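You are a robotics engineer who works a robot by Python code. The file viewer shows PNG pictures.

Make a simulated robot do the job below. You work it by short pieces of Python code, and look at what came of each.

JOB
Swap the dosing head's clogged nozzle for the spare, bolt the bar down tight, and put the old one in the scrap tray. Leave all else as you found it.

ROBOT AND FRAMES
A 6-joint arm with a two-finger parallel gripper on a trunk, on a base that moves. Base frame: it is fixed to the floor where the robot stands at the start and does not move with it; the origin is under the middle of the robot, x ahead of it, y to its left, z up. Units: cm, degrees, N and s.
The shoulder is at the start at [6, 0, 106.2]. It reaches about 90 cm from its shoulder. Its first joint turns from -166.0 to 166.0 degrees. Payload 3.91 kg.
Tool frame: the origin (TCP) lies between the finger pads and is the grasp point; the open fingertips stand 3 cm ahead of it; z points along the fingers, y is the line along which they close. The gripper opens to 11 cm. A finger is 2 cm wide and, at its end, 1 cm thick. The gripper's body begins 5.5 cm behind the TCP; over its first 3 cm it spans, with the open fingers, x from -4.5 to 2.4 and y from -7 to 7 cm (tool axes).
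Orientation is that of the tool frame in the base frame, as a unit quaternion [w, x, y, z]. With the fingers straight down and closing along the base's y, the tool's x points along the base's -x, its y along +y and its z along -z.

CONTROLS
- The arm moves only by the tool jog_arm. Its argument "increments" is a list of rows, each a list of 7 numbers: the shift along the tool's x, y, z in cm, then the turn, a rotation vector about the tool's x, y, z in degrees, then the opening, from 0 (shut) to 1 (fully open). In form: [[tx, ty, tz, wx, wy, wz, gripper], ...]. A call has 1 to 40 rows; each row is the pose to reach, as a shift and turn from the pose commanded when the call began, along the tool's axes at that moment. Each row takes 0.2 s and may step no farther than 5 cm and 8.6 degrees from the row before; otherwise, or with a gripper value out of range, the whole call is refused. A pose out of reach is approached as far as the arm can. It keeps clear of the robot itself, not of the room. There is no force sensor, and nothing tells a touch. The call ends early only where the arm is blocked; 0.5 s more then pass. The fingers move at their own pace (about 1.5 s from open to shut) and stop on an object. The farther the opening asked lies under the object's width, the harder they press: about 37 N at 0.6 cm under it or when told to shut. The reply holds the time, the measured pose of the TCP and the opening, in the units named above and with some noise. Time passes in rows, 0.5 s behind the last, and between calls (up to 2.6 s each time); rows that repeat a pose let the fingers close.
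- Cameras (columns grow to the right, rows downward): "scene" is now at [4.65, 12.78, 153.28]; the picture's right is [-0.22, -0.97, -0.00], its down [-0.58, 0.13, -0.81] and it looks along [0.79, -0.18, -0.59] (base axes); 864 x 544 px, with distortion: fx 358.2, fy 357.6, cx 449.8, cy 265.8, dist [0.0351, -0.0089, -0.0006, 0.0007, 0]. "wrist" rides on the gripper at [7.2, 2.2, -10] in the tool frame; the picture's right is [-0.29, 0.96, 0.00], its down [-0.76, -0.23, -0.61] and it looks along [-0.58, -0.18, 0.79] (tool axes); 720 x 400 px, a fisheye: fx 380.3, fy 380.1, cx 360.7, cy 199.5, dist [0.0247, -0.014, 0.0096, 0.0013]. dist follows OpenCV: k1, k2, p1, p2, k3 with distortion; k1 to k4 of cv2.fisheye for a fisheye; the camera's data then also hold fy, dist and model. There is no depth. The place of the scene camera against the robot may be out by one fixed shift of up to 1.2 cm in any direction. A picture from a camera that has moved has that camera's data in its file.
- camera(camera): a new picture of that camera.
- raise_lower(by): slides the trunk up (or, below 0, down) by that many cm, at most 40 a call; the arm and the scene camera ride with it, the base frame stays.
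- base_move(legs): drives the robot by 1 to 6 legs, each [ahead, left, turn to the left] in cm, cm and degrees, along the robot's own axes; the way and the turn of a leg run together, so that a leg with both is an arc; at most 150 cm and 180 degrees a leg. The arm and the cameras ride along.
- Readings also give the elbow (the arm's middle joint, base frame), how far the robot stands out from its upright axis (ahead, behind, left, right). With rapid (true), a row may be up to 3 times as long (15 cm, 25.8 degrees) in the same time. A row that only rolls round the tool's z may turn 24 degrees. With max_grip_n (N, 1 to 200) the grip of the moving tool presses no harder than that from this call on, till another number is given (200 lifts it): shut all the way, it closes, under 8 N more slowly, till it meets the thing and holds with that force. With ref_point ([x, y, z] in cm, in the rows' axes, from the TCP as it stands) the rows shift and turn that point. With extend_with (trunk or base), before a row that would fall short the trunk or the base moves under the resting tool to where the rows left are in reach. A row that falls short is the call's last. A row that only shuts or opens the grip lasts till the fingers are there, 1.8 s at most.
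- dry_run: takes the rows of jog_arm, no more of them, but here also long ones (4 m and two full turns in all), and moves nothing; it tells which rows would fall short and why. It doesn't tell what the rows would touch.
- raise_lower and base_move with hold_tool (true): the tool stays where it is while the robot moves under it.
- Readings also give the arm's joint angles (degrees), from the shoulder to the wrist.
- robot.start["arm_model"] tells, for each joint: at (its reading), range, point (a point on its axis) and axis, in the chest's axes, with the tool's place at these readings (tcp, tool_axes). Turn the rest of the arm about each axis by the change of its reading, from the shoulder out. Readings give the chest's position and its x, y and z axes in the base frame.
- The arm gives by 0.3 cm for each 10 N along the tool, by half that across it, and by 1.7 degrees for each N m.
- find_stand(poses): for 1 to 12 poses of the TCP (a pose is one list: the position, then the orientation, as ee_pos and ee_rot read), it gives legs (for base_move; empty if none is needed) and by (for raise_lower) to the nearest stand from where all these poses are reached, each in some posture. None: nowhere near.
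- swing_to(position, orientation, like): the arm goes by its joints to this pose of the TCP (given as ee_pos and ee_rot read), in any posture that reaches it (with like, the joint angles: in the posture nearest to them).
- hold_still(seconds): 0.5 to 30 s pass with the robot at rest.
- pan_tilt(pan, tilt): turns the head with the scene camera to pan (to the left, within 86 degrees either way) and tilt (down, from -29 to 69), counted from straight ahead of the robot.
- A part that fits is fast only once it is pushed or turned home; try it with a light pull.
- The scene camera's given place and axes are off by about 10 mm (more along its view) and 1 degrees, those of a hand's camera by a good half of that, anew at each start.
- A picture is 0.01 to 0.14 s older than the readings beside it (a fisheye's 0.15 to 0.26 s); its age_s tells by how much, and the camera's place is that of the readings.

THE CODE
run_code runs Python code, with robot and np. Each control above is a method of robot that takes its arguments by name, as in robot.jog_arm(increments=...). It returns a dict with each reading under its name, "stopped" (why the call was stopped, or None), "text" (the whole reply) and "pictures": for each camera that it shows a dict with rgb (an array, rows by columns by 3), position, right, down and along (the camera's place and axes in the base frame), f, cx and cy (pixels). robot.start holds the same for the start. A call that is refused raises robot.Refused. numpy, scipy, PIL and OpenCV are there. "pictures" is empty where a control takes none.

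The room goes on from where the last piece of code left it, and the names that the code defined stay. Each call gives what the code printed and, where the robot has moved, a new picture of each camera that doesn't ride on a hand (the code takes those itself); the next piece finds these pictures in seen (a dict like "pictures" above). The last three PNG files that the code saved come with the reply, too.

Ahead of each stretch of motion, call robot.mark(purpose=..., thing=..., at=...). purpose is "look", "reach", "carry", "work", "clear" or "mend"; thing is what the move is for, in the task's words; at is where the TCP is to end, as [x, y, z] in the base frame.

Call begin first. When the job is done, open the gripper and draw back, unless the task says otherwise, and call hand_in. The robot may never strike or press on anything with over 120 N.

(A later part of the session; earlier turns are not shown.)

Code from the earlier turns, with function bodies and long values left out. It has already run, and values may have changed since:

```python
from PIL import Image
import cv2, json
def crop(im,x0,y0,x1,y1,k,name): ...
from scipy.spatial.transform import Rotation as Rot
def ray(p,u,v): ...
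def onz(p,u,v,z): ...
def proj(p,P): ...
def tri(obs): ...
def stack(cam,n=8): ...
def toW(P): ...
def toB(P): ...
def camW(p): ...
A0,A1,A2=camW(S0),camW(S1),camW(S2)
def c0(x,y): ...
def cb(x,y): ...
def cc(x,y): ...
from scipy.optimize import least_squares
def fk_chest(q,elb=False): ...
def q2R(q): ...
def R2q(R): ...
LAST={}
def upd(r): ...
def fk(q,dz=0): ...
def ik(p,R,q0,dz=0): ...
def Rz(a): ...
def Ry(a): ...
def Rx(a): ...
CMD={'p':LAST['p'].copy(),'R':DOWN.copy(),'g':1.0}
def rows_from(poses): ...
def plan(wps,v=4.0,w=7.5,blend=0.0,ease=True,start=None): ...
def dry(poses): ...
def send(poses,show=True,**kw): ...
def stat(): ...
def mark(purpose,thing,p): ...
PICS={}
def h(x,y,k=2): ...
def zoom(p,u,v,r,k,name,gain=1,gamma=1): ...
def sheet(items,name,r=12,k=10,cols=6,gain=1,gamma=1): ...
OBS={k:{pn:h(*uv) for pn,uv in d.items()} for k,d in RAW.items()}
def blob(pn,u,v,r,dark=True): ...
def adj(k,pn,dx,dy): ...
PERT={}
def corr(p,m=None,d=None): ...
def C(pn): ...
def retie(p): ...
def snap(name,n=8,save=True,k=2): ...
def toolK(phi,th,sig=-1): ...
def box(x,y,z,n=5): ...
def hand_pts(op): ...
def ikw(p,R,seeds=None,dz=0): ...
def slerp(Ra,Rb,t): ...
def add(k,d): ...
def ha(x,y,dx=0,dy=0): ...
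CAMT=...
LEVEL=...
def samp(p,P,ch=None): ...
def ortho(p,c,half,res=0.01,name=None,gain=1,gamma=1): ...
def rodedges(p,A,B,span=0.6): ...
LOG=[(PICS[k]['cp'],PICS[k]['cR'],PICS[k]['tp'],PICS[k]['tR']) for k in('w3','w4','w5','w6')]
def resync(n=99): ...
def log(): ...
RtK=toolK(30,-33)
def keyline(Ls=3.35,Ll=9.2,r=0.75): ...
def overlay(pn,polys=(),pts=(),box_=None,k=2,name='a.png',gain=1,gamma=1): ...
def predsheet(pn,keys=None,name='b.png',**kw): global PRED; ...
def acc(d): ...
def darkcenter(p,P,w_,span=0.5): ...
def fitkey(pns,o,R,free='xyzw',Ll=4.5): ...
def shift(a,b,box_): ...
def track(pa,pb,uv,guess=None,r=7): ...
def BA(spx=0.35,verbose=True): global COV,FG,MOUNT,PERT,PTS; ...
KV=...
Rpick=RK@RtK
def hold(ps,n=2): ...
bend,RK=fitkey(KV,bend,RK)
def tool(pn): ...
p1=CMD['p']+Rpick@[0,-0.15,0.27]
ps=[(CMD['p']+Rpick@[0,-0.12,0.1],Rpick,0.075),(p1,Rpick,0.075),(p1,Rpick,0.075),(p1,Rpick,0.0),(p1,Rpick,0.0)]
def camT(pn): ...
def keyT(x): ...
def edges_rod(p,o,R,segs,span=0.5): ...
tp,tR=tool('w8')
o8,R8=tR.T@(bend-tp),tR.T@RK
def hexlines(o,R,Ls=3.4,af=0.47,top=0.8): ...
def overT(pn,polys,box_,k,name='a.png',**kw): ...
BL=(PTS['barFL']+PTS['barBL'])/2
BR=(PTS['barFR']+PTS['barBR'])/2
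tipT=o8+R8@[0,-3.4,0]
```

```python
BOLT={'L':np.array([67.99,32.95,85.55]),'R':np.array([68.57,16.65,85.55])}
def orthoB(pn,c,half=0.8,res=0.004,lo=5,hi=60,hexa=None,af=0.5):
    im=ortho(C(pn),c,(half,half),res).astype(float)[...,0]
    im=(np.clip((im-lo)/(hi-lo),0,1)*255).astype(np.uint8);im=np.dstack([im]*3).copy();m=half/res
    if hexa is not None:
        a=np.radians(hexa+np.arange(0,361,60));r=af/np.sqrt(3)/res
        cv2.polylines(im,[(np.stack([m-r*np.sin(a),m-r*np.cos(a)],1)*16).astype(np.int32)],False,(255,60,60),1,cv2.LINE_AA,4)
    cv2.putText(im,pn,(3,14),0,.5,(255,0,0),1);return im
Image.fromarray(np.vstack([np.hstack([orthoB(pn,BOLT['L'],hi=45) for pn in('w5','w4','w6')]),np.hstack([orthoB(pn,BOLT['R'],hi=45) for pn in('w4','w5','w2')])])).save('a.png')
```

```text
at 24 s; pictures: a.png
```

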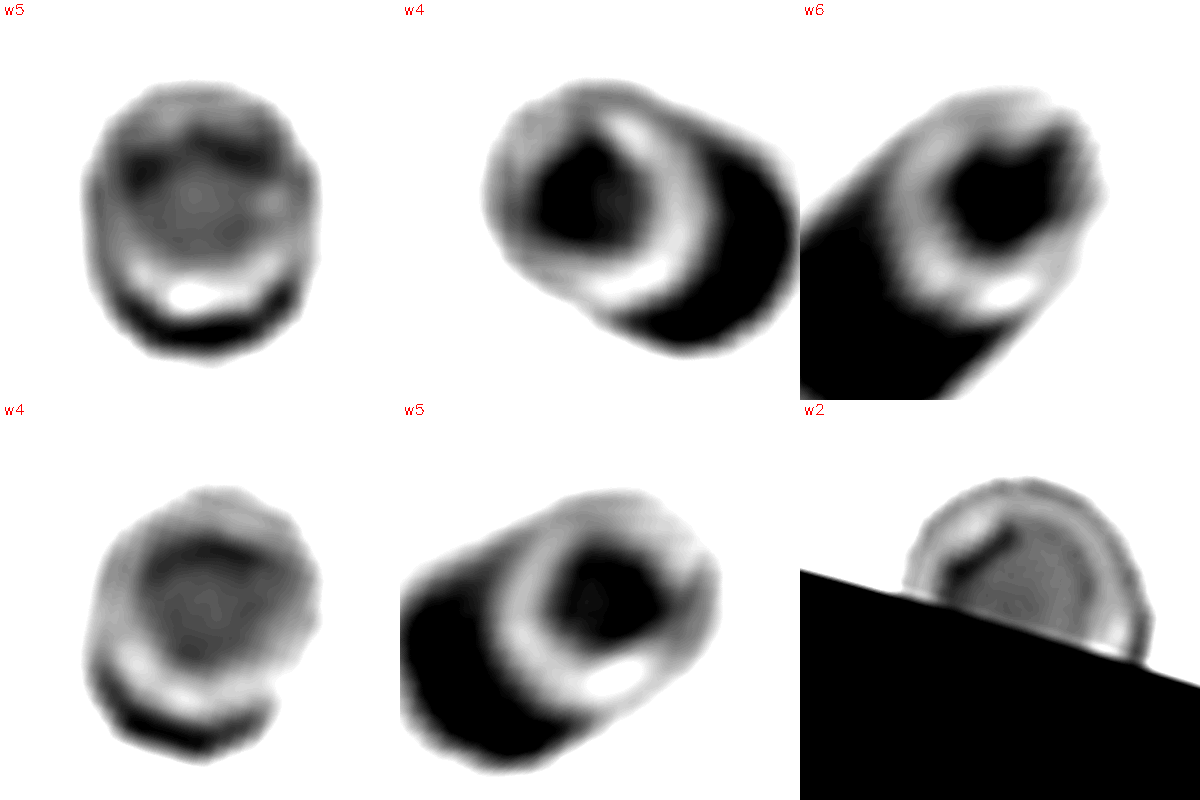

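```python
KO,KR=o8.copy(),R8.copy()
UB=(PTS['n1']-PTS['n5']);UB[2]=0;UB/=np.linalg.norm(UB);print('bar dir',np.degrees(np.arctan2(UB[1],UB[0])))
NOZ=[PTS['n5']+(PTS['n1']-PTS['n5'])*i/4 for i in range(5)]
SPARE=PTS['post1']+(PTS['post1']-PTS['post2'])*1.08;SPARE[2]=86.6
def obst():
    c=(BL+BR)/2;Rb=Rz(2.1)
    O={'noz':np.vstack([[n-[0,0,t] for t in np.linspace(0,2.3,6)] for n in NOZ]),
       'bar':c+box((-1.45,1.45),(-9.5,9.5),(-0.7,0),14)@Rb.T,'base':c+box((-2.55,2.55),(-9.5,9.5),(-5,-1.75),14)@Rb.T,
       'spare':np.array([SPARE-[0,0,t] for t in np.linspace(0,5,8)]),
       'card':np.array([[62.5+0.35*t,y,80+t] for t in np.linspace(0,27,14) for y in np.linspace(-10,-50,10)]),
       'white':np.array([80,58,80])+box((-4,4),(-4,4),(0,11))}
    return O
from scipy.spatial import cKDTree
OB={k:cKDTree(v) for k,v in obst().items()}
def clear(p,R,op=0.5,key=False):
    H=hand_pts(op)
    if key: H['key']=KO+np.vstack([np.linspace([0,-3.4,0],[0,0,0],5),np.linspace([0,0,0],[9.2,0,0],10)])@KR.T
    out={}
    for hk,v in H.items():
        P=p+v@R.T;d={k:t.query(P)[0].min() for k,t in OB.items()};d['table']=P[:,2].min()-80;k=min(d,key=d.get);out[hk]=(k,round(float(d[k]),1))
    return out
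def usepose(B,al,dz=0):
    R=Rz(al)@Rx(90)@KR.T;return np.array(B)+[0,0,dz]-R@(KO+KR@[0,-3.4,0]),R
for nm,als in(('L',(182,242,252,262)),('R',(242,272,302,332,362,390))):
    for al in als: print(nm,al,clear(*usepose(BOLT[nm],al,-0.35)))
print(onz(A2,258,296,88),onz(A2,262,312,80))
qa=LAST['q'].copy();pb,Rb=usepose(BOLT['L'],182,3.5);qs=ikw(pb,Rb,dz=8);print(qs)
for qb in qs:
    print('--')
    for t in np.linspace(0,1,11):
        p,R=fk(qa+(qb-qa)*t,8);print(round(t,1),p.round(0),R[:,2].round(2),clear(p,R,key=True))
```

```text
bar dir 91.9927356197642
L 182 {'fing': ('bar', 4.1), 'body': ('table', 5.4), 'back': ('table', 6.2), 'cam': ('bar', 8.3)}
L 242 {'fing': ('noz', 2.6), 'body': ('table', 5.4), 'back': ('table', 6.2), 'cam': ('bar', 8.5)}
L 252 {'fing': ('noz', 1.8), 'body': ('table', 5.4), 'back': ('table', 6.2), 'cam': ('bar', 8.4)}
L 262 {'fing': ('noz', 1.0), 'body': ('table', 5.4), 'back': ('table', 6.2), 'cam': ('bar', 8.3)}
R 242 {'fing': ('bar', 4.0), 'body': ('base', 5.3), 'back': ('base', 5.4), 'cam': ('noz', 3.5)}
R 272 {'fing': ('bar', 4.2), 'body': ('table', 5.4), 'back': ('table', 6.2), 'cam': ('noz', 5.0)}
R 302 {'fing': ('bar', 4.5), 'body': ('table', 5.4), 'back': ('table', 6.2), 'cam': ('noz', 7.7)}
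R 332 {'fing': ('bar', 4.0), 'body': ('spare', 3.4), 'back': ('table', 6.2), 'cam': ('bar', 8.5)}
R 362 {'fing': ('bar', 4.1), 'body': ('spare', 1.4), 'back': ('spare', 1.4), 'cam': ('bar', 8.3)}
R 390 {'fing': ('bar', 4.4), 'body': ('spare', 3.2), 'back': ('spare', 1.2), 'cam': ('spare', 8.4)}
[82.20266322 59.14945756 88.        ] [84.16153833 61.40043155 80.        ]
[array([ -35.05548053,   72.5312774 ,    0.        ,   62.14167112,  -19.56728677,  108.23623313, -122.77208053]), array([ -35.05435896,   72.55510016,    0.        ,   62.11866765,  160.42255488, -108.23336573,   57.22918794])]
--
0.0 [68. 47. 91.] [ 0.55 -0.4  -0.73] {'fing': ('table', 8.1), 'body': ('white', 8.4), 'back': ('white', 10.8), 'cam': ('table', 10.8), 'key': ('white', 9.3)}
0.1 [68. 45. 91.] [ 0.49 -0.51 -0.71] {'fing': ('table', 8.1), 'body': ('white', 8.2), 'back': ('white', 10.3), 'cam': ('table', 12.2), 'key': ('bar', 8.6)}
0.2 [68. 43. 91.] [ 0.41 -0.6  -0.69] {'fing': ('bar', 7.4), 'body': ('white', 8.9), 'back': ('white', 10.0), 'cam': ('table', 14.3), 'key': ('bar', 8.0)}
0.3 [68. 41. 91.] [ 0.31 -0.67 -0.67] {'fing': ('bar', 5.8), 'body': ('table', 8.9), 'back': ('white', 9.9), 'cam': ('table', 15.9), 'key': ('bar', 6.0)}
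0.4 [67. 39. 91.] [ 0.21 -0.74 -0.64] {'fing': ('bar', 4.8), 'body': ('table', 9.0), 'back': ('white', 9.3), 'cam': ('bar', 16.9), 'key': ('bar', 4.1)}
0.5 [67. 38. 92.] [ 0.09 -0.78 -0.62] {'fing': ('bar', 4.2), 'body': ('white', 8.2), 'back': ('white', 7.7), 'cam': ('bar', 17.1), 'key': ('bar', 2.9)}
0.6 [66. 37. 92.] [-0.04 -0.81 -0.59] {'fing': ('bar', 4.1), 'body': ('white', 8.3), 'back': ('white', 6.3), 'cam': ('noz', 16.9), 'key': ('bar', 2.9)}
0.7 [65. 36. 92.] [-0.16 -0.82 -0.55] {'fing': ('bar', 4.4), 'body': ('table', 8.7), 'back': ('white', 6.6), 'cam': ('noz', 16.1), 'key': ('bar', 4.5)}
0.8 [64. 35. 93.] [-0.29 -0.81 -0.51] {'fing': ('noz', 5.0), 'body': ('table', 8.2), 'back': ('white', 7.8), 'cam': ('bar', 15.0), 'key': ('noz', 6.4)}
0.9 [63. 35. 93.] [-0.41 -0.79 -0.47] {'fing': ('noz', 6.1), 'body': ('bar', 7.7), 'back': ('white', 8.4), 'cam': ('bar', 13.5), 'key': ('noz', 4.3)}
1.0 [63. 35. 94.] [-0.52 -0.75 -0.41] {'fing': ('bar', 7.2), 'body': ('bar', 8.1), 'back': ('white', 8.6), 'cam': ('bar', 11.5), 'key': ('noz', 3.1)}
--
0.0 [68. 47. 91.] [ 0.55 -0.4  -0.73] {'fing': ('table', 8.1), 'body': ('white', 8.4), 'back': ('white', 10.8), 'cam': ('table', 10.8), 'key': ('white', 9.3)}
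0.1 [65. 52. 87.] [ 0.34 -0.16 -0.93] {'fing': ('table', 3.5), 'body': ('white', 8.3), 'back': ('white', 10.1), 'cam': ('table', 10.8), 'key': ('table', 3.8)}
0.2 [65. 58. 86.] [ 0.27  0.16 -0.95] {'fing': ('table', 2.6), 'body': ('white', 6.7), 'back': ('white', 8.9), 'cam': ('table', 12.1), 'key': ('table', 2.5)}
0.3 [69. 63. 88.] [ 0.37  0.41 -0.83] {'fing': ('table', 4.8), 'body': ('white', 5.2), 'back': ('white', 7.7), 'cam': ('white', 13.8), 'key': ('white', 4.1)}
0.4 [76. 64. 91.] [ 0.6   0.47 -0.65] {'fing': ('white', 1.0), 'body': ('white', 3.3), 'back': ('white', 5.8), 'cam': ('white', 10.6), 'key': ('white', 2.2)}
0.5 [82. 60. 94.] [ 0.83  0.29 -0.48] {'fing': ('white', 0.7), 'body': ('white', 0.8), 'back': ('white', 3.6), 'cam': ('white', 8.9), 'key': ('white', 1.6)}
0.6 [85. 52. 96.] [ 0.91 -0.07 -0.4 ] {'fing': ('white', 3.2), 'body': ('white', 0.6), 'back': ('white', 1.9), 'cam': ('white', 9.8), 'key': ('white', 4.7)}
0.7 [84. 43. 95.] [ 0.77 -0.48 -0.42] {'fing': ('white', 8.4), 'body': ('white', 3.1), 'back': ('white', 3.1), 'cam': ('white', 10.0), 'key': ('white', 7.7)}
0.8 [79. 36. 93.] [ 0.42 -0.77 -0.47] {'fing': ('table', 10.6), 'body': ('white', 7.1), 'back': ('white', 4.7), 'cam': ('white', 11.7), 'key': ('bar', 10.7)}
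0.9 [71. 33. 92.] [-0.06 -0.87 -0.49] {'fing': ('noz', 3.0), 'body': ('bar', 8.2), 'back': ('white', 6.8), 'cam': ('white', 12.7), 'key': ('noz', 3.0)}
1.0 [63. 35. 94.] [-0.52 -0.75 -0.41] {'fing': ('bar', 7.2), 'body': ('bar', 8.1), 'back': ('white', 8.6), 'cam': ('bar', 11.5), 'key': ('noz', 3.1)}
at 24 s; pictures: none, as the robot has not moved
```

```python
def jpath(qb,lift=0,n=None,g=None,w=7.5,v=4):
    """rows along a joint-space line from the commanded pose"""
    qa,_=ik(CMD['p'],CMD['R'],LAST['q']);T=np.linspace(0,1,61);wp=[]
    for t in T[1:]:
        p,R=fk(qa+(qb-qa)*t);U,_,Vt=np.linalg.svd(R);wp.append((p+[0,0,lift*np.sin(np.pi*t)],U@Vt,None if g is None else CMD['g']+(g-CMD['g'])*t))
    return plan(wp,v=v,w=w)
def minclear(ps,key=False):
    out={}
    for p,R,g in ps:
        for k,(o,d) in clear(p,R,max(g*11,.4),key).items():
            if k not in out or d<out[k][1]: out[k]=(o,d)
    return out
pb,Rb=usepose(BOLT['L'],182,2.0)
mark('carry','hex key to the left bolt',pb)
r=upd(robot.raise_lower(by=7.5));CMD['p']=CMD['p']+[0,0,7.5];stat();print(r['trunk travel left (down, up)'],r['chest position'])
LOG.clear()
qb=ikw(pb,Rb,[[-35,72,0,62,-19,108,-122]])[0]
ps=jpath(qb,lift=2.5);ps[-1]=(pb,Rb,0);ps=hold(ps)
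print(len(ps),minclear(ps,True),dry(ps))
```

```text
t 25.5 p [67.75 46.9  90.65] dp [ 0.05 -0.12 -0.06] dR [-0.35  0.41  0.04] grip 0.4 q [-52.4  59.4   0.   85.3 -59.5  52.6  86.3]
[-57.8, 1.2] [28.13, -3.96, 113.62]
31 {'fing': ('bar', 5.1), 'body': ('bar', 7.2), 'back': ('white', 6.8), 'cam': ('bar', 10.2), 'key': ('noz', 2.5)} every row is in reach
at 25 s; pictures: scene
```

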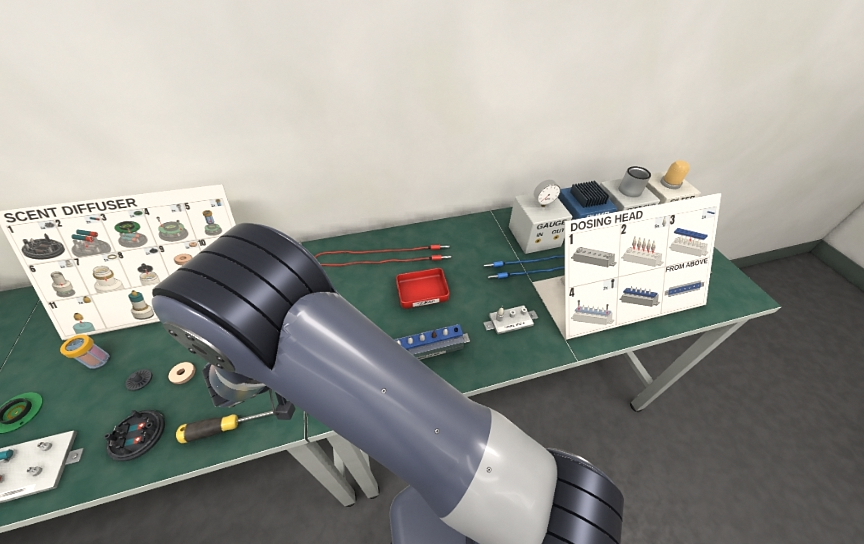

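```python
snap('w10',n=12,save=False)
print([(a,t,(KR.T@(P-KO)).round(3),round(wd,2)) for a,t,P,wd in edges_rod(camT('w10'),KO,KR,[('l',1.3),('l',2),('l',3),('l',4),('s',1.3),('s',2),('s',2.7)])])
ok=max(np.linalg.norm((KR.T@(P-KO))[[1,2] if a=='l' else [0,2]]) for a,t,P,wd in edges_rod(camT('w10'),KO,KR,[('l',2),('l',3),('s',2),('s',2.7)]))<0.25
overT('w10',hexlines(KO,KR)+[KO+keyline()@KR.T],(160,0,400,170),6,'a.png',gain=2,gamma=.8)
if ok:
    send(ps);log();snap('w11',n=16)
```

```text
[('l', 1.3, array([ 1.3  ,  0.031, -0.035]), np.float64(0.56)), ('l', 2, array([ 2.   ,  0.03 , -0.034]), np.float64(0.55)), ('l', 3, array([ 3.   ,  0.048, -0.055]), np.float64(0.5)), ('l', 4, array([ 4.   ,  0.026, -0.03 ]), np.float64(0.55)), ('s', 1.3, array([-0.043, -1.3  , -0.058]), np.float64(0.44)), ('s', 2, array([-0.029, -2.   , -0.039]), np.float64(0.5)), ('s', 2.7, array([-0.053, -2.7  , -0.071]), np.float64(0.43))]
t 31.8 p [62.68 34.71 92.18] dp [-0.01  0.01 -0.04] dR [-0.11  0.28 -0.05] grip 0.4 q [ -35.1   73.8    0.    61.6  -19.5  107.9 -122.6]
at 32 s; pictures: scene, a.png, w11.png
```

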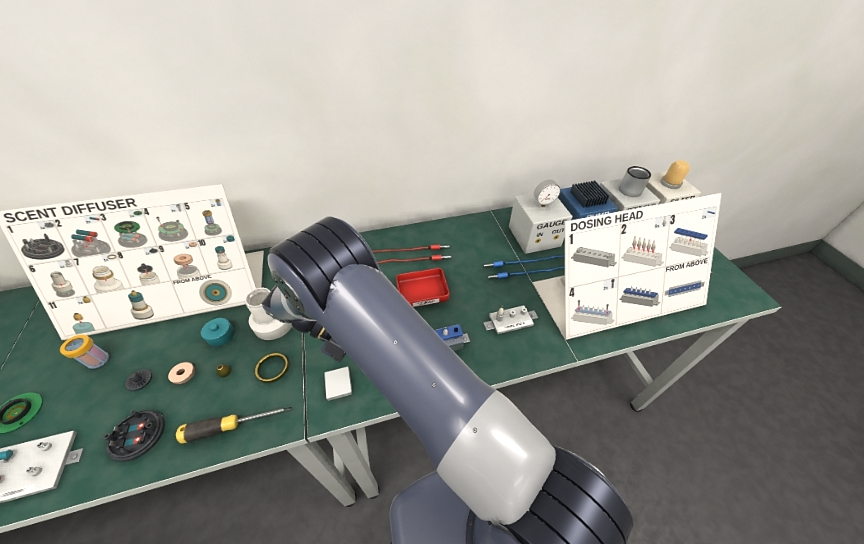

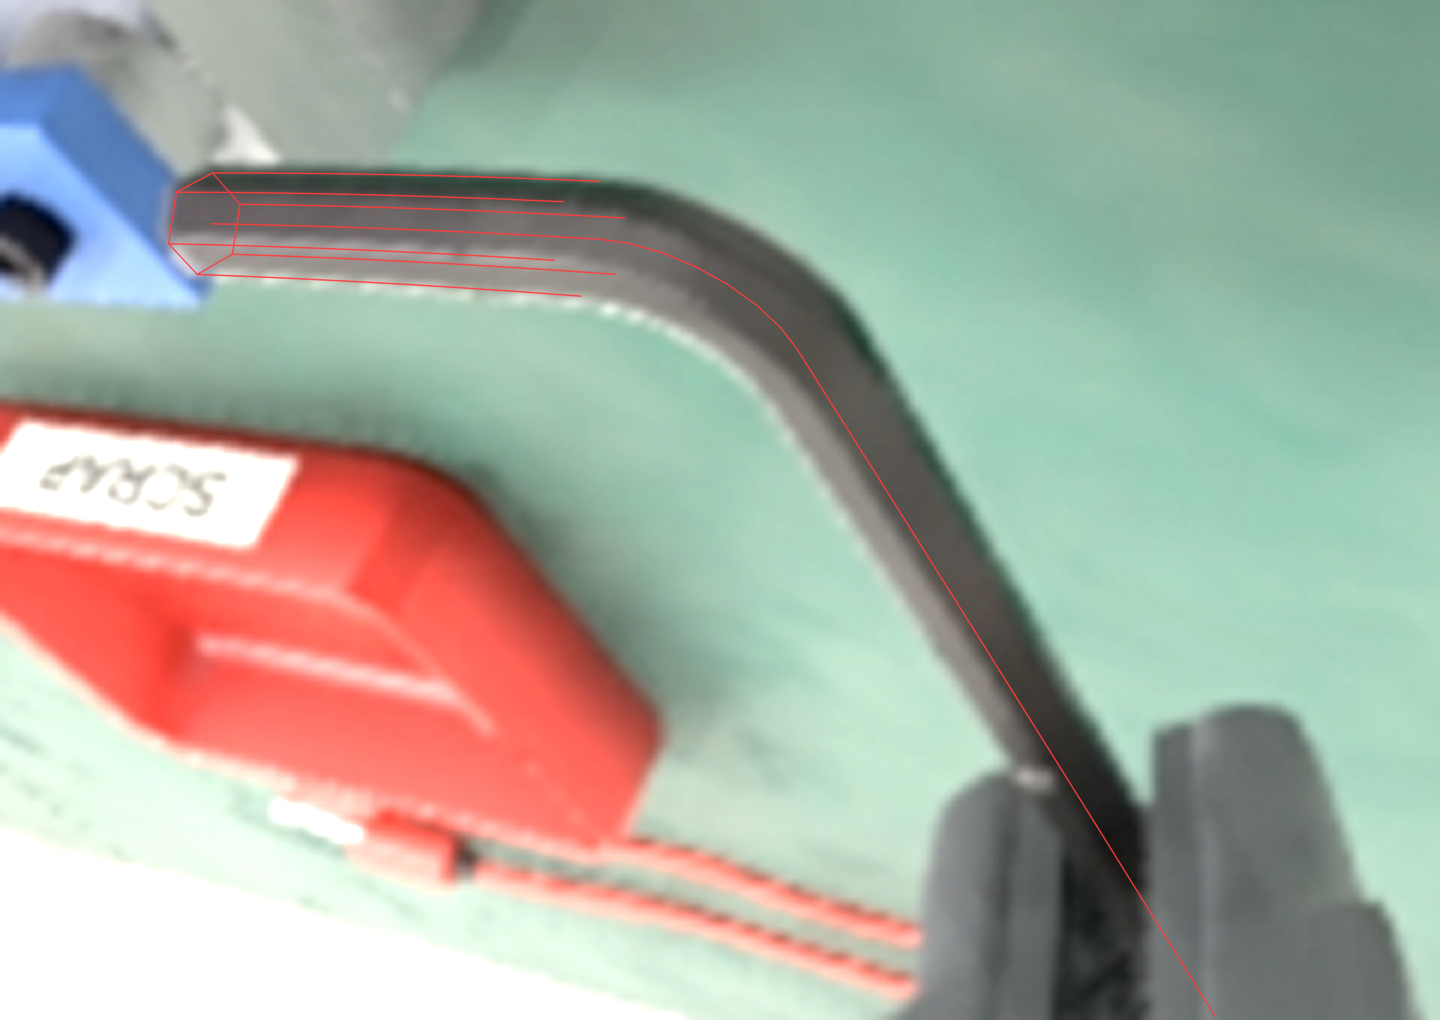

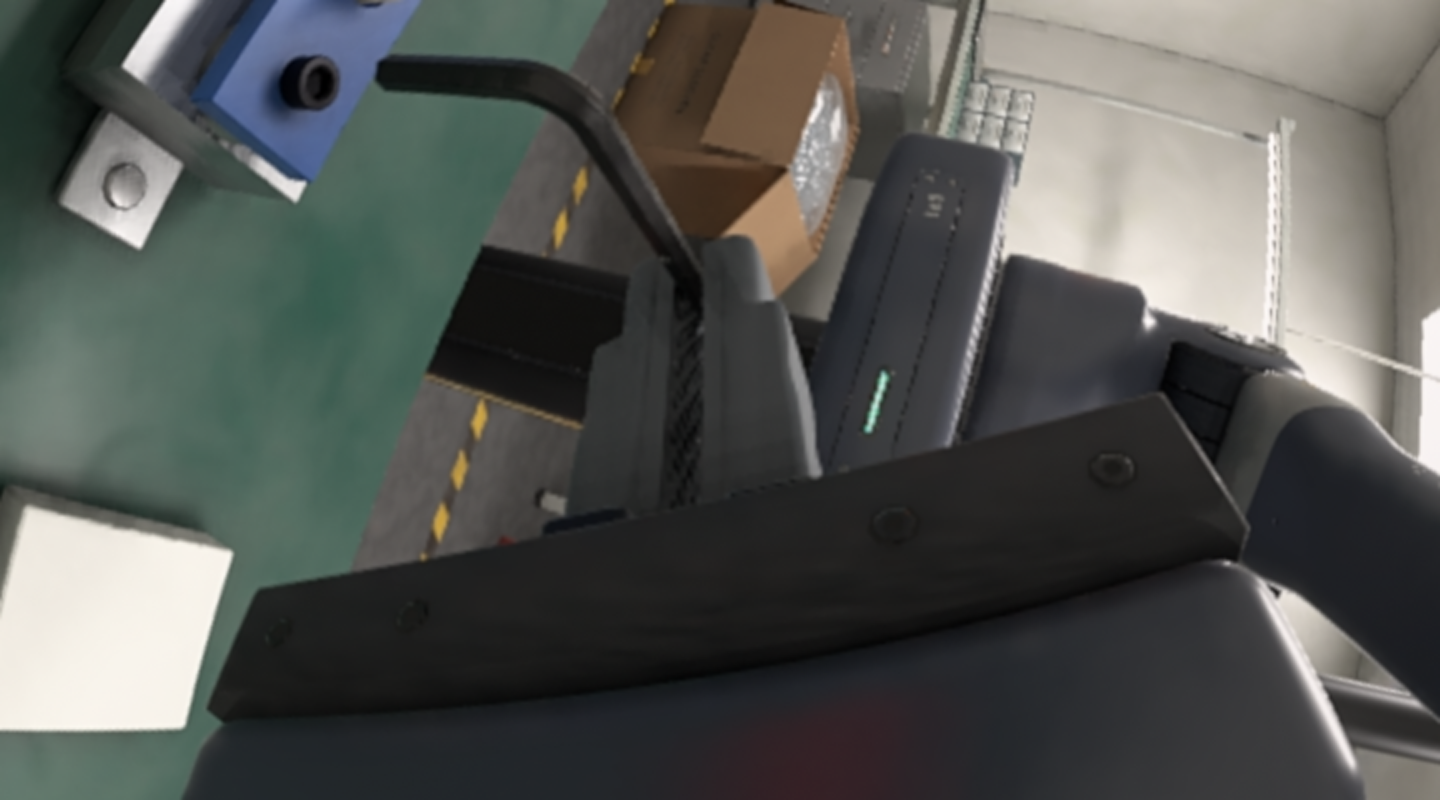

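```python
predsheet('w11',['barBL','barFL','baseBL','baseFL','tabL1','tabL2','blkBR','blkBL'],gain=1.3,gamma=.8,cols=4,r=14)
overT('w11',hexlines(KO,KR)+[KO+keyline()@KR.T],(125,5,365,150),6,'a.png',gain=2.5,gamma=.8)
Image.fromarray(np.hstack([orthoB('w11',BOLT['L'],res=.0025,hi=70),orthoB('w11',BOLT['L'],res=.0025,hi=70,hexa=2)])).save('c.png')
```

```text
at 32 s; pictures: b.png, a.png, c.png
```

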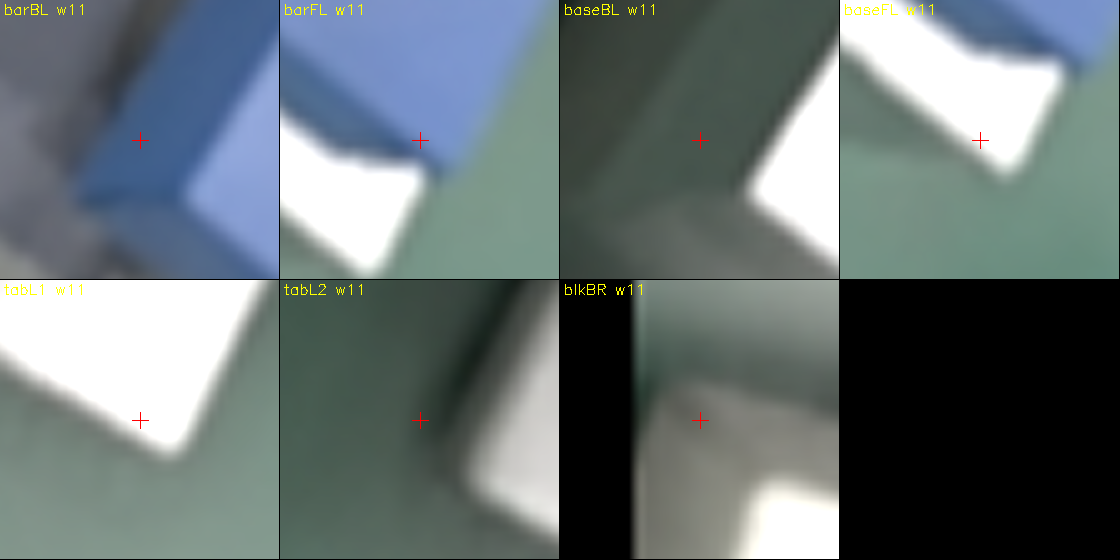

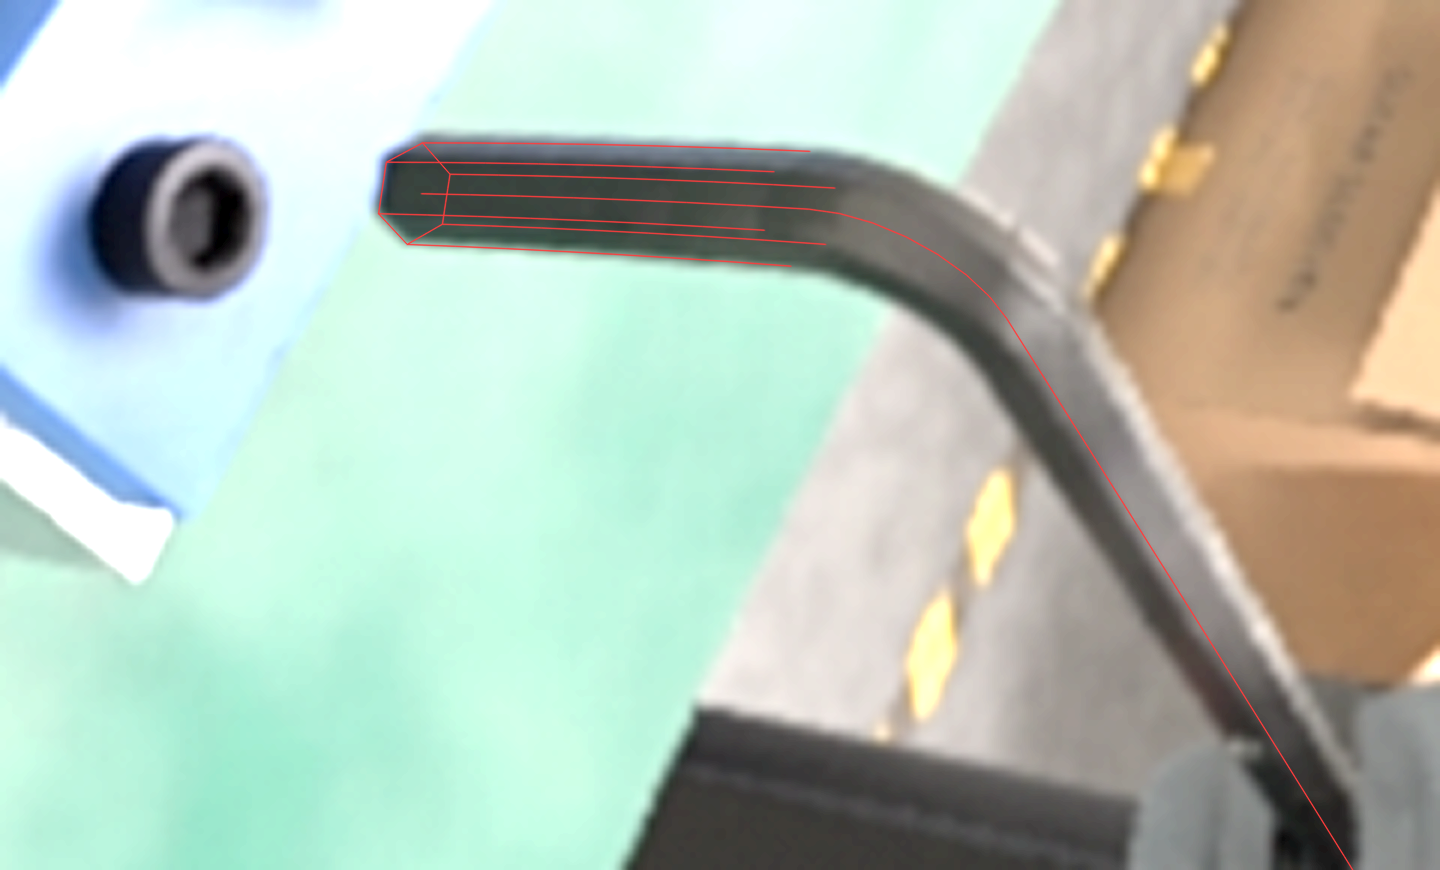

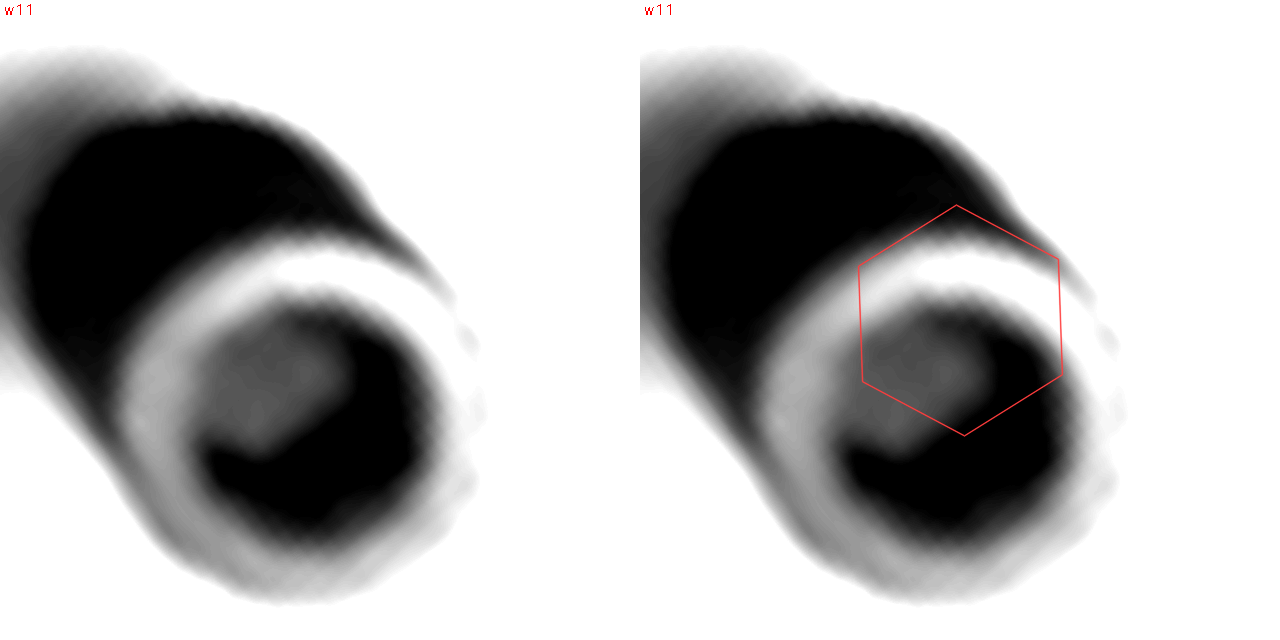

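```python
acc({'barBL':(43,58),'barFL':(28,43),'baseBL':(44,54),'baseFL':(30,42),'tabL1':(34,44),'tabL2':(40,62),'blkBR':(54,56)})
def from_ortho(pn,c,px,py,half=0.8,res=.0025): return tuple(proj(C(pn),np.array(c)+[half-py*res,half-px*res,0])[0])
OBS['boltL']={'w11':from_ortho('w11',BOLT['L'],305,422),'w5':from_ortho('w5',BOLT['L'],202,198,res=.004),'w4':from_ortho('w4',BOLT['L'],198,197,res=.004),'w6':from_ortho('w6',BOLT['L'],198,205,res=.004)}
OBS['boltR']={'w4':from_ortho('w4',BOLT['R'],208,202,res=.004),'w5':from_ortho('w5',BOLT['R'],207,200,res=.004)}
LEVEL.append(['boltL','boltR'])
BA()
```

```text
mount [ 0.178  0.321 -0.973 -0.497  0.583  0.389] sd [0.038 0.06  0.055 0.166 0.129 0.083]
fing [0.97 2.98 0.08] 1.0
w1 rms 0.14 worst hFR 0.32 [-0.014 -0.007  0.085 -0.008  0.028  0.041]
w11 rms 0.19 worst barFL 0.44 [ 0.037 -0.049 -0.026 -0.059  0.002 -0.012]
w2 rms 0.24 worst hFL 0.48 [-0.013  0.    -0.044 -0.022 -0.027  0.033]
w3 rms 0.19 worst hFR 0.49 [-0.008  0.108 -0.212  0.255  0.086 -0.067]
w4 rms 0.26 worst barFR 1.01 [ 0.054  0.031  0.014 -0.142 -0.253 -0.052]
w5 rms 0.22 worst barFR 0.63 [ 0.1   -0.012  0.019  0.036 -0.117 -0.052]
w6 rms 0.26 worst n1 0.57 [ 0.017 -0.173 -0.107 -0.229  0.188 -0.047]
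w7b rms 0.3 worst barBL 0.79 [-0.002  0.049  0.053 -0.013  0.019 -0.024]
w8 rms 0.25 worst n1 0.46 [-0.036  0.003  0.036  0.004  0.012  0.   ]
post1 [71.96  0.3  82.24] [0.08 0.12 0.14]
post2 [72.08 -2.94 82.24] [0.08 0.14 0.14]
hFR [68.3  -4.25 80.93] [0.07 0.17 0.16]
hFL [67.89  5.65 80.07] [0.06 0.07 0.07]
hBR [74.28 -4.   80.94] [0.1  0.16 0.16]
htab1 [72.03  8.08 80.12] [0.06 0.07 0.08]
htab2 [69.64  8.02 80.11] [0.06 0.07 0.08]
barBR [69.97 15.39 85.07] [0.05 0.05 0.06]
barFR [67.15 15.35 85.09] [0.05 0.05 0.06]
barBL [69.23 34.35 85.08] [0.04 0.05 0.05]
baseBR [71.08 15.41 83.36] [0.05 0.05 0.06]
baseFR [66.07 15.21 83.35] [0.05 0.05 0.06]
baseBL [70.35 34.42 83.36] [0.04 0.05 0.05]
n5 [68.41 19.24 87.37] [0.04 0.05 0.06]
n3 [68.22 24.84 87.38] [0.04 0.05 0.06]
n2 [68.12 27.64 87.37] [0.04 0.05 0.06]
n1 [68.   30.42 87.38] [0.04 0.05 0.05]
baseFL [65.35 34.24 83.36] [0.04 0.04 0.05]
barFL [66.48 34.27 85.07] [0.04 0.05 0.05]
tabL1 [66.59 36.45 80.41] [0.04 0.04 0.05]
tabL2 [68.97 36.54 80.44] [0.04 0.05 0.05]
blkBR [67.28 42.19 81.36] [0.05 0.05 0.05]
blkBL [67.02 47.32 81.39] [0.06 0.05 0.05]
keytip [71.04 46.39 81.68] [0.08 0.06 0.08]
boltL [67.89 33.01 85.61] [0.04 0.05 0.05]
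boltR [68.5  16.65 85.61] [0.05 0.05 0.06]
at 32 s; pictures: none, as the robot has not moved
```

```python
for k in('barBL','baseFL','barFL','tabL1','tabL2','blkBR','n1'):
    g=proj(C('w9'),PTS[k])[0];t=track('w8','w9',OBS[k]['w8'],g,r=5);print(k,(t-g).round(1))
    if np.abs(t-g).max()<2.2 and k not in('n1','barBL'): OBS[k]['w9']=t
BA(verbose=False)
KV['w8']=[('l',3),('l',3.5),('s',1.3),('s',2),('s',2.7)]
bend,RK=fitkey(KV,bend,RK);print(bend,Rot.from_matrix(RK).as_rotvec(degrees=True))
def silfit(p,o,R,af=0.5,Ls=3.4,free='xyz',prior=None,segs=None,tip=True,show=None):
    """edge fit of the hex key's outline; p camera, o,R key pose in the same frame"""
    hexv=lambda af:[(af/np.sqrt(3)*np.cos(a),af/np.sqrt(3)*np.sin(a)) for a in np.radians(np.arange(0,360,60))]
    def model(o,R,af,Ls,sel=None):
        pts=[];nr=[];S=[];cam=R.T@(p['position']-o);i=0
        for arm,t in segs or [('s',x) for x in np.arange(1.1,3.1,.25)]+[('l',x) for x in np.arange(1.2,4.3,.4)]:
            c=np.array([0,-t,0]) if arm=='s' else np.array([t,0,0]);d=np.array([0,1,0]) if arm=='s' else np.array([1,0,0])
            V=np.array([[a,0,b] if arm=='s' else [0,a,b] for a,b in hexv(af)]);w_=np.cross(d,c-cam);w_/=np.linalg.norm(w_)
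            for sg in(1,-1): pts.append(c+V[(sg*V@w_).argmax()]);nr.append(sg*w_)
        if tip:
            V=np.array([[a,-Ls,b] for a,b in hexv(af)])
            for j in range(6):
                A,B=V[j],V[(j+1)%6];m=(A+B)/2;n_=m*[1,0,1]
                if n_@(cam-m)>0.08*np.linalg.norm(cam-m):
                    w_=np.cross(B-A,m-cam);w_/=np.linalg.norm(w_);w_*=np.sign(-w_[1])
                    for f in(.3,.5,.7): pts.append(A+(B-A)*f);nr.append(w_)
        return o+np.array(pts)@R.T,np.array(nr)@R.T
    for it in range(3):
        P,N=model(o,R,af,Ls);ts=np.linspace(-.12,.12,49);E=[];Wt=[]
        for a,n_ in zip(P,N):
            pr=np.stack([samp(p,a+ts[:,None]*n_,ch) for ch in([1,0,0],[0,1,0],[0,0,1])],1);g=np.gradient(pr,axis=0).sum(1);i=g.argmax()
            E.append(a+ts[i]*n_);Wt.append(min(g[i]/6,1) if 2<i<46 else 0)
        E=np.array(E);Wt=np.clip(Wt,0,1);o0,R0=o,R
        def un(x):
            full=dict(zip(free,x));g=lambda k:full.get(k,0)
            Rn=Rot.from_rotvec(np.radians([g('u'),g('v'),g('w')])).as_matrix()@R0
            return o0+[g('x'),g('y'),g('z')],Rn,af+g('a'),Ls+g('L')
        def f(x):
            a=un(x);P2,_=model(*a)
            if len(P2)!=len(P): P2=P+(a[0]-o0)
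            # distance in the picture along the edge normal
            n2=proj(p,E+N*0.01)-proj(p,E);n2/=np.linalg.norm(n2,axis=1)[:,None]
            r=((proj(p,P2)-proj(p,E))*n2).sum(1)*Wt/0.4
            return np.r_[r,prior(*a) if prior else [],np.array(x)*1e-3]
        sol=least_squares(f,np.zeros(len(free)),loss='soft_l1',diff_step=None,x_scale=0.05);o,R,af,Ls=un(sol.x)
    print('silfit rms px',round(float(np.sqrt((sol.fun[:len(P)]**2).mean())*.4),2),'n',int((Wt>.3).sum()),'af',round(af,3),'Ls',round(Ls,3))
    return o,R,af,Ls
o_,R_,AF,LS=silfit(C('w8'),bend,RK,free='xaL',segs=[('s',x) for x in np.arange(1.1,3.1,.25)]);print(o_)
zk=bend[2]
o9,R9,af9,_=silfit(C('w9'),bend+[0,-.35,0],RK,AF,LS,free='xywa',segs=[('s',x) for x in np.arange(1.1,3.1,.25)]+[('l',3),('l',3.5),('l',4),('l',4.5)]);print(o9,Rot.from_matrix(R9).as_rotvec(degrees=True))
tp,tR=tool('w9');o9T,R9T=tR.T@(o9-tp),tR.T@R9
print('grip pt',o9T+R9T@[6.85,0,0],'tip',o9T+R9T@[0,-LS,0],np.degrees(Rot.from_matrix(R9T@RtK).as_rotvec()))
```

```text
barBL [-1.8 -0.3]
baseFL [-1.9 -0. ]
barFL [-1.9  0.1]
tabL1 [-1.6  0.3]
tabL2 [-2.1 -0.1]
blkBR [-1.9  0.1]
n1 [-1.7 -0.1]
mount [ 0.17   0.307 -0.96  -0.513  0.61   0.39 ] sd [0.037 0.058 0.054 0.163 0.127 0.08 ]
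fing [0.97 3.   0.08] 1.0
w1 rms 0.14 worst hFR 0.32 [-0.018  0.     0.086 -0.005  0.032  0.039]
w11 rms 0.19 worst barFL 0.46 [ 0.036 -0.051 -0.021 -0.058  0.001 -0.014]
w2 rms 0.24 worst hFL 0.48 [-0.016  0.003 -0.041 -0.023 -0.026  0.031]
w3 rms 0.19 worst hFR 0.49 [-0.012  0.111 -0.213  0.255  0.09  -0.067]
w4 rms 0.26 worst barFR 1.01 [ 0.052  0.026  0.015 -0.146 -0.245 -0.051]
w5 rms 0.22 worst barFR 0.63 [ 0.092 -0.027  0.025  0.023 -0.115 -0.05 ]
w6 rms 0.26 worst n1 0.57 [ 0.007 -0.191 -0.096 -0.245  0.187 -0.059]
w7b rms 0.29 worst barBL 0.78 [-0.018  0.032  0.065 -0.016  0.017 -0.037]
w8 rms 0.26 worst n1 0.45 [-0.053 -0.012  0.05   0.001  0.01  -0.01 ]
w9 rms 0.14 worst tabL2 0.31 [ 0.04   0.032 -0.031  0.008  0.006  0.03 ]
[('w5', 'l', 1.5, np.float64(0.018), np.float64(0.45)), ('w5', 'l', 3, np.float64(0.02), np.float64(0.45)), ('w5', 'l', 4, np.float64(0.022), np.float64(0.48)), ('w5', 's', 1.5, np.float64(0.032), np.float64(0.52)), ('w5', 's', 2.7, np.float64(0.02), np.float64(0.51)), ('w6', 'l', 1.5, np.float64(-0.027), np.float64(0.54)), ('w6', 'l', 3, np.float64(-0.033), np.float64(0.55)), ('w6', 'l', 4, np.float64(-0.035), np.float64(0.54)), ('w6', 'l', 7, np.float64(-0.03), np.float64(0.46)), ('w6', 'l', 8.3, np.float64(-0.02), np.float64(0.47)), ('w7b', 'l', 1.5, np.float64(0.017), np.float64(0.49)), ('w7b', 'l', 3, np.float64(0.015), np.float64(0.5)), ('w7b', 'l', 6, np.float64(0.035), np.float64(0.48)), ('w7b', 'l', 7, np.float64(0.055), np.float64(0.51)), ('w8', 'l', 3, np.float64(0.002), np.float64(0.48)), ('w8', 'l', 3.5, np.float64(0.005), np.float64(0.47)), ('w8', 's', 1.3, np.float64(-0.027), np.float64(0.55)), ('w8', 's', 2, np.float64(-0.028), np.float64(0.54)), ('w8', 's', 2.7, np.float64(-0.032), np.float64(0.55))]
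[61.99923332 46.08361523 81.62117356] [0.         0.         1.83869122]
silfit rms px 0.3 n 22 af 0.477 Ls 3.3
[62.04086544 46.08361523 81.62117356]
silfit rms px 0.56 n 29 af 0.467 Ls 3.3
[62.16362798 45.78648787 81.62117356] [0.         0.         1.81456886]
grip pt [-0.00084568 -0.07146022  2.3868759 ] tip [ 6.6667154  -2.88902485  0.05956055] [-0.07854227 -0.13630305  0.37347757]
at 32 s; pictures: none, as the robot has not moved
```

```python
def kprior(o,R,af,Ls):
    return np.r_[(o+R@[6.85,0,0])[1]/0.03,R[1,0]/0.004,np.degrees(Rot.from_matrix(R@RtK).as_rotvec())/[1.0,3,1.0]]
for pn in('w10','w11'):
  for pr in (None,kprior):
    o,R,af,_=silfit(camT(pn),o9T,R9T,0.475,LS,free='xyz' if pr is None else 'xyzuvw',prior=pr)
    print(pn,'grip pt',(o+R@[6.85,0,0]).round(2),'tip',(o+R@[0,-LS,0]).round(2),np.degrees(Rot.from_matrix(R@RtK).as_rotvec()).round(2))
KO,KR=o,R
overT('w11',hexlines(KO,KR,LS,.475)+[KO+keyline(LS)@KR.T],(125,5,365,150),6,'a.png',gain=2.5,gamma=.8)
BOLT={'L':PTS['boltL'].copy(),'R':PTS['boltR'].copy()}
tp,tR=tool('w11');print('tip-bolt',tp+tR@(KO+KR@[0,-LS,0])-BOLT['L'],'axis',tR@KR[:,1],'alpha',np.degrees(np.arctan2(*(tR@KR[:,0])[[1,0]])))
Image.fromarray(np.hstack([orthoB('w11',BOLT['L'],res=.0025,hi=90),orthoB('w11',BOLT['L'],res=.0025,hi=90,hexa=2,af=.55)])).save('c.png')
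```

```text
silfit rms px 0.92 n 38 af 0.475 Ls 3.3
w10 grip pt [0.03 0.05 2.15] tip [ 6.7  -2.77 -0.18] [-0.08 -0.14  0.37]
silfit rms px 0.82 n 38 af 0.475 Ls 3.3
w10 grip pt [0.06 0.   2.35] tip [ 6.69 -2.83 -0.08] [0.58 0.47 0.02]
silfit rms px 0.89 n 37 af 0.475 Ls 3.3
w11 grip pt [ 0.01 -0.11  2.47] tip [ 6.67 -2.93  0.14] [-0.08 -0.14  0.37]
silfit rms px 0.81 n 38 af 0.475 Ls 3.3
w11 grip pt [ 0.09 -0.1   2.67] tip [ 6.68 -2.94  0.17] [-0.08  1.41  0.14]
tip-bolt [0.36155083 0.04369106 2.07436981] axis [-0.0044944   0.0079897   0.99995798] alpha -176.68146434610827
at 32 s; pictures: a.png, c.png
```

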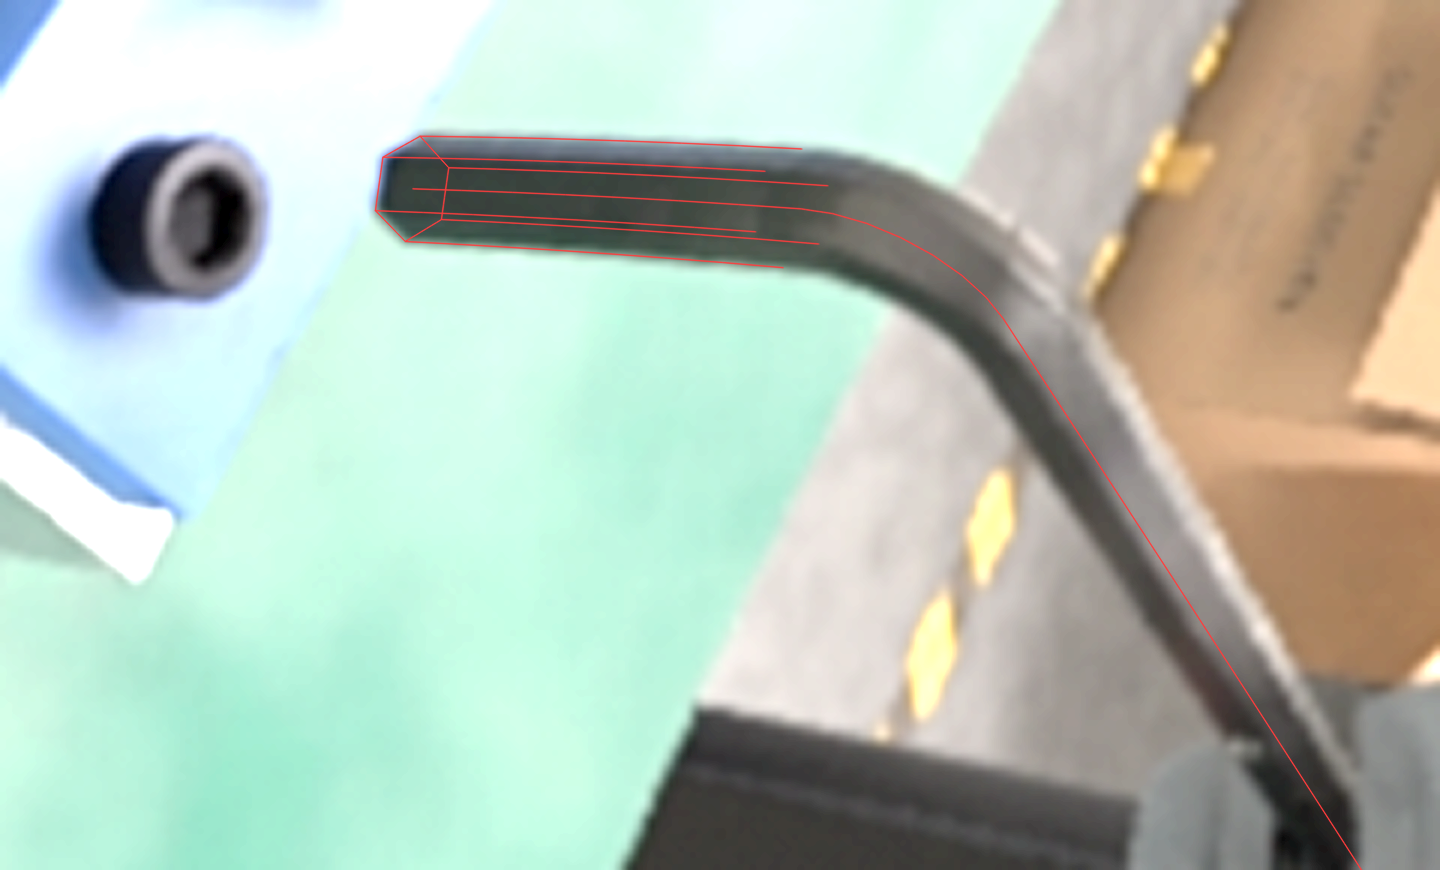

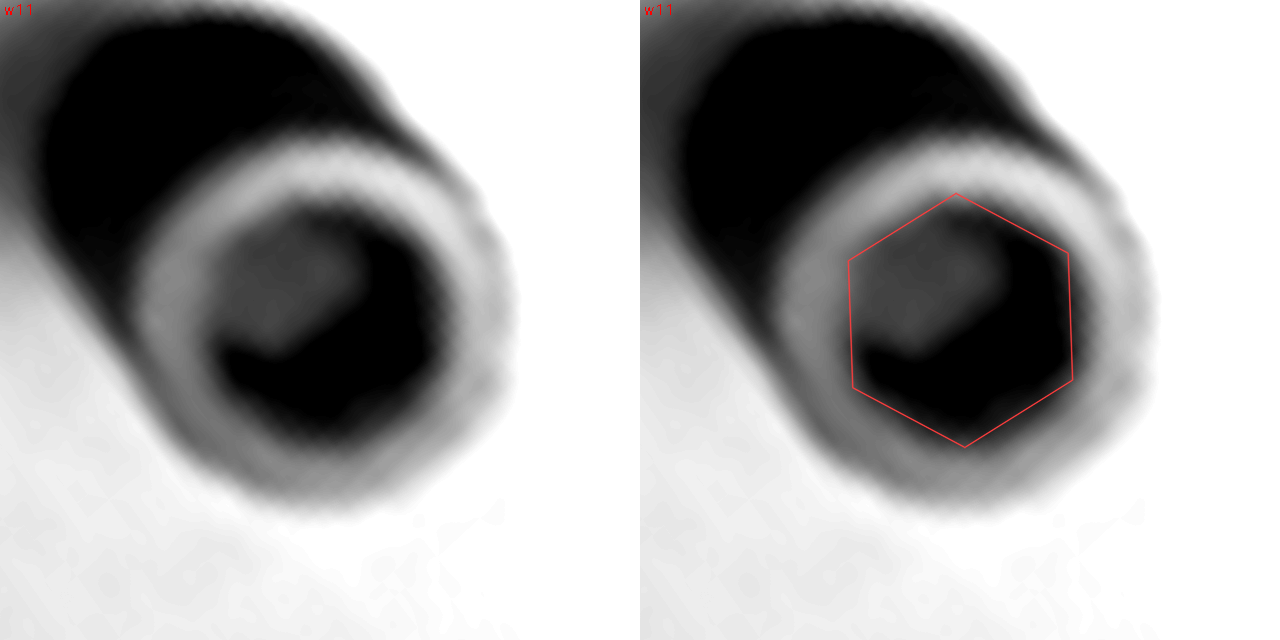

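```python
TIP=np.array([6.68,-2.90,0.08]);KR=Rot.from_rotvec(np.radians([0,0.6,0.15])).as_matrix()@RtK.T;KO=TIP-KR@[0,-LS,0]
def usepose(B,al,dz=0):
    R=Rz(al)@Rx(90)@KR.T;return np.array(B)+[0,0,dz]-R@TIP,R
OFF={'p':np.zeros(3),'R':np.eye(3)}
def setoff(pn):
    tp,tR=tool(pn);OFF['p']=PICS[pn]['cp']-tp;OFF['R']=PICS[pn]['cR']@tR.T;print('off',OFF['p'].round(2),Rot.from_matrix(OFF['R']).as_rotvec(degrees=True).round(2))
def T2C(p,R,g=None): return (p+OFF['p'],OFF['R']@R,g)
def cylfit(pn,c,r=0.475,H=0.55,avoid=None,fitr=False,ch=(0,0,1),sign=1,span=.2,top=True):
    """outline of an upright cylinder (top centre c) in a picture; returns its top centre at that height"""
    p=C(pn);c=np.array(c,float)
    def model(c,r):
        v=p['position']-c;a0=np.arctan2(v[1],v[0]);P=[];N=[]
        for a in np.radians(np.arange(-84,85,12)):
            for z,aa in((-H,a0+a),(0,a0+np.pi+a))[:2 if top else 1]:
                n_=np.array([np.cos(aa),np.sin(aa),0]);P.append(c+r*n_+[0,0,z]);N.append(n_)
        for sg in(1,-1):
            n_=np.array([np.cos(a0+sg*np.pi/2),np.sin(a0+sg*np.pi/2),0])
            for z in np.linspace(-H,0,4): P.append(c+r*n_+[0,0,z]);N.append(n_)
        return np.array(P),np.array(N)
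    for it in range(3):
        P,N=model(c,r);ts=np.linspace(-span,span,81);d=[];w_=[]
        for a,n_ in zip(P,N):
            g=np.gradient(samp(p,a+ts[:,None]*n_,ch))*sign;i=g.argmax();d.append(ts[i]);w_.append(float(2<i<78 and g[i]>0.3))
        d=np.array(d);w_=np.array(w_)
        if avoid is not None:
            uv=proj(p,P);av=proj(p,avoid[0]);w_*=np.linalg.norm(uv[:,None]-av[None],axis=2).min(1)>avoid[1]
        o=least_squares(lambda x:np.r_[(N[:,:2]@x[:2]+x[2]-d)*w_/0.015,x[2]/(1 if fitr else 1e-3)],np.zeros(3),loss='cauchy')
        c[:2]+=o.x[:2];r+=o.x[2];span=max(span*.6,.08)
    print(pn,'cyl',c.round(3),'r',round(r,3),'n',int(w_.sum()),'rms',round(float(np.sqrt((o.fun[:-1]**2).sum()/w_.sum())*.015),3));return c
for H in(.45,.5,.55,.6): cylfit('w11',BOLT['L'],H=H,fitr=True)
setoff('w11')
pd,Rd=usepose(BOLT['L'],182.5,0.25)
ps=hold(plan([T2C(pd+[0,0,.6],Rd),T2C(pd,Rd)],v=0.8,blend=.3),3)
mark('work','left bolt, hex key into its socket',pd)
send(ps);snap('w12',n=16,save=False)
def keyW(pn):
    tp,tR=tool(pn);return tp+tR@KO,tR@KR
def headlines(c,r=.475,H=.53,hexa=2,af=.55):
    a=np.radians(np.arange(0,361,15));cir=np.stack([np.cos(a),np.sin(a),0*a],1);b=np.radians(hexa+np.arange(0,361,60))
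    return [c+r*cir,c+r*cir-[0,0,H],c+af/np.sqrt(3)*np.stack([np.cos(b),np.sin(b),0*b],1)]
def viewtip(pn,c,hexa=2,name='a.png',r=42,k=8):
    u,v=proj(C(pn),keyW(pn)[0]+keyW(pn)[1]@[0,-LS,0])[0].astype(int);b=(max(u-r,0),max(v-r,0),u+r,v+r)
    Image.fromarray(np.hstack([overlay(pn,[],(),b,k,None,2.5,.8),overlay(pn,hexlines(*keyW(pn),LS,.475)[:1]+headlines(c,hexa=hexa),(),b,k,None,2.5,.8)])).save(name)
viewtip('w12',BOLT['L'])
```

```text
w11 cyl [67.917 33.007 85.609] r 0.494 n 38 rms 0.015
w11 cyl [67.904 33.    85.609] r 0.485 n 38 rms 0.01
w11 cyl [67.891 32.991 85.609] r 0.476 n 38 rms 0.009
w11 cyl [67.878 32.981 85.609] r 0.467 n 38 rms 0.011
off [-0.03  0.04  0.06] [ 0.17 -0.28  0.06]
t 33.5 p [62.33 34.63 90.34] dp [0.06 0.04 0.01] dR [-0.17  0.18  0.05] grip 0.4 q [ -35.2   75.6    0.    61.5  -19.1  105.9 -122. ]
at 34 s; pictures: scene, a.png
```

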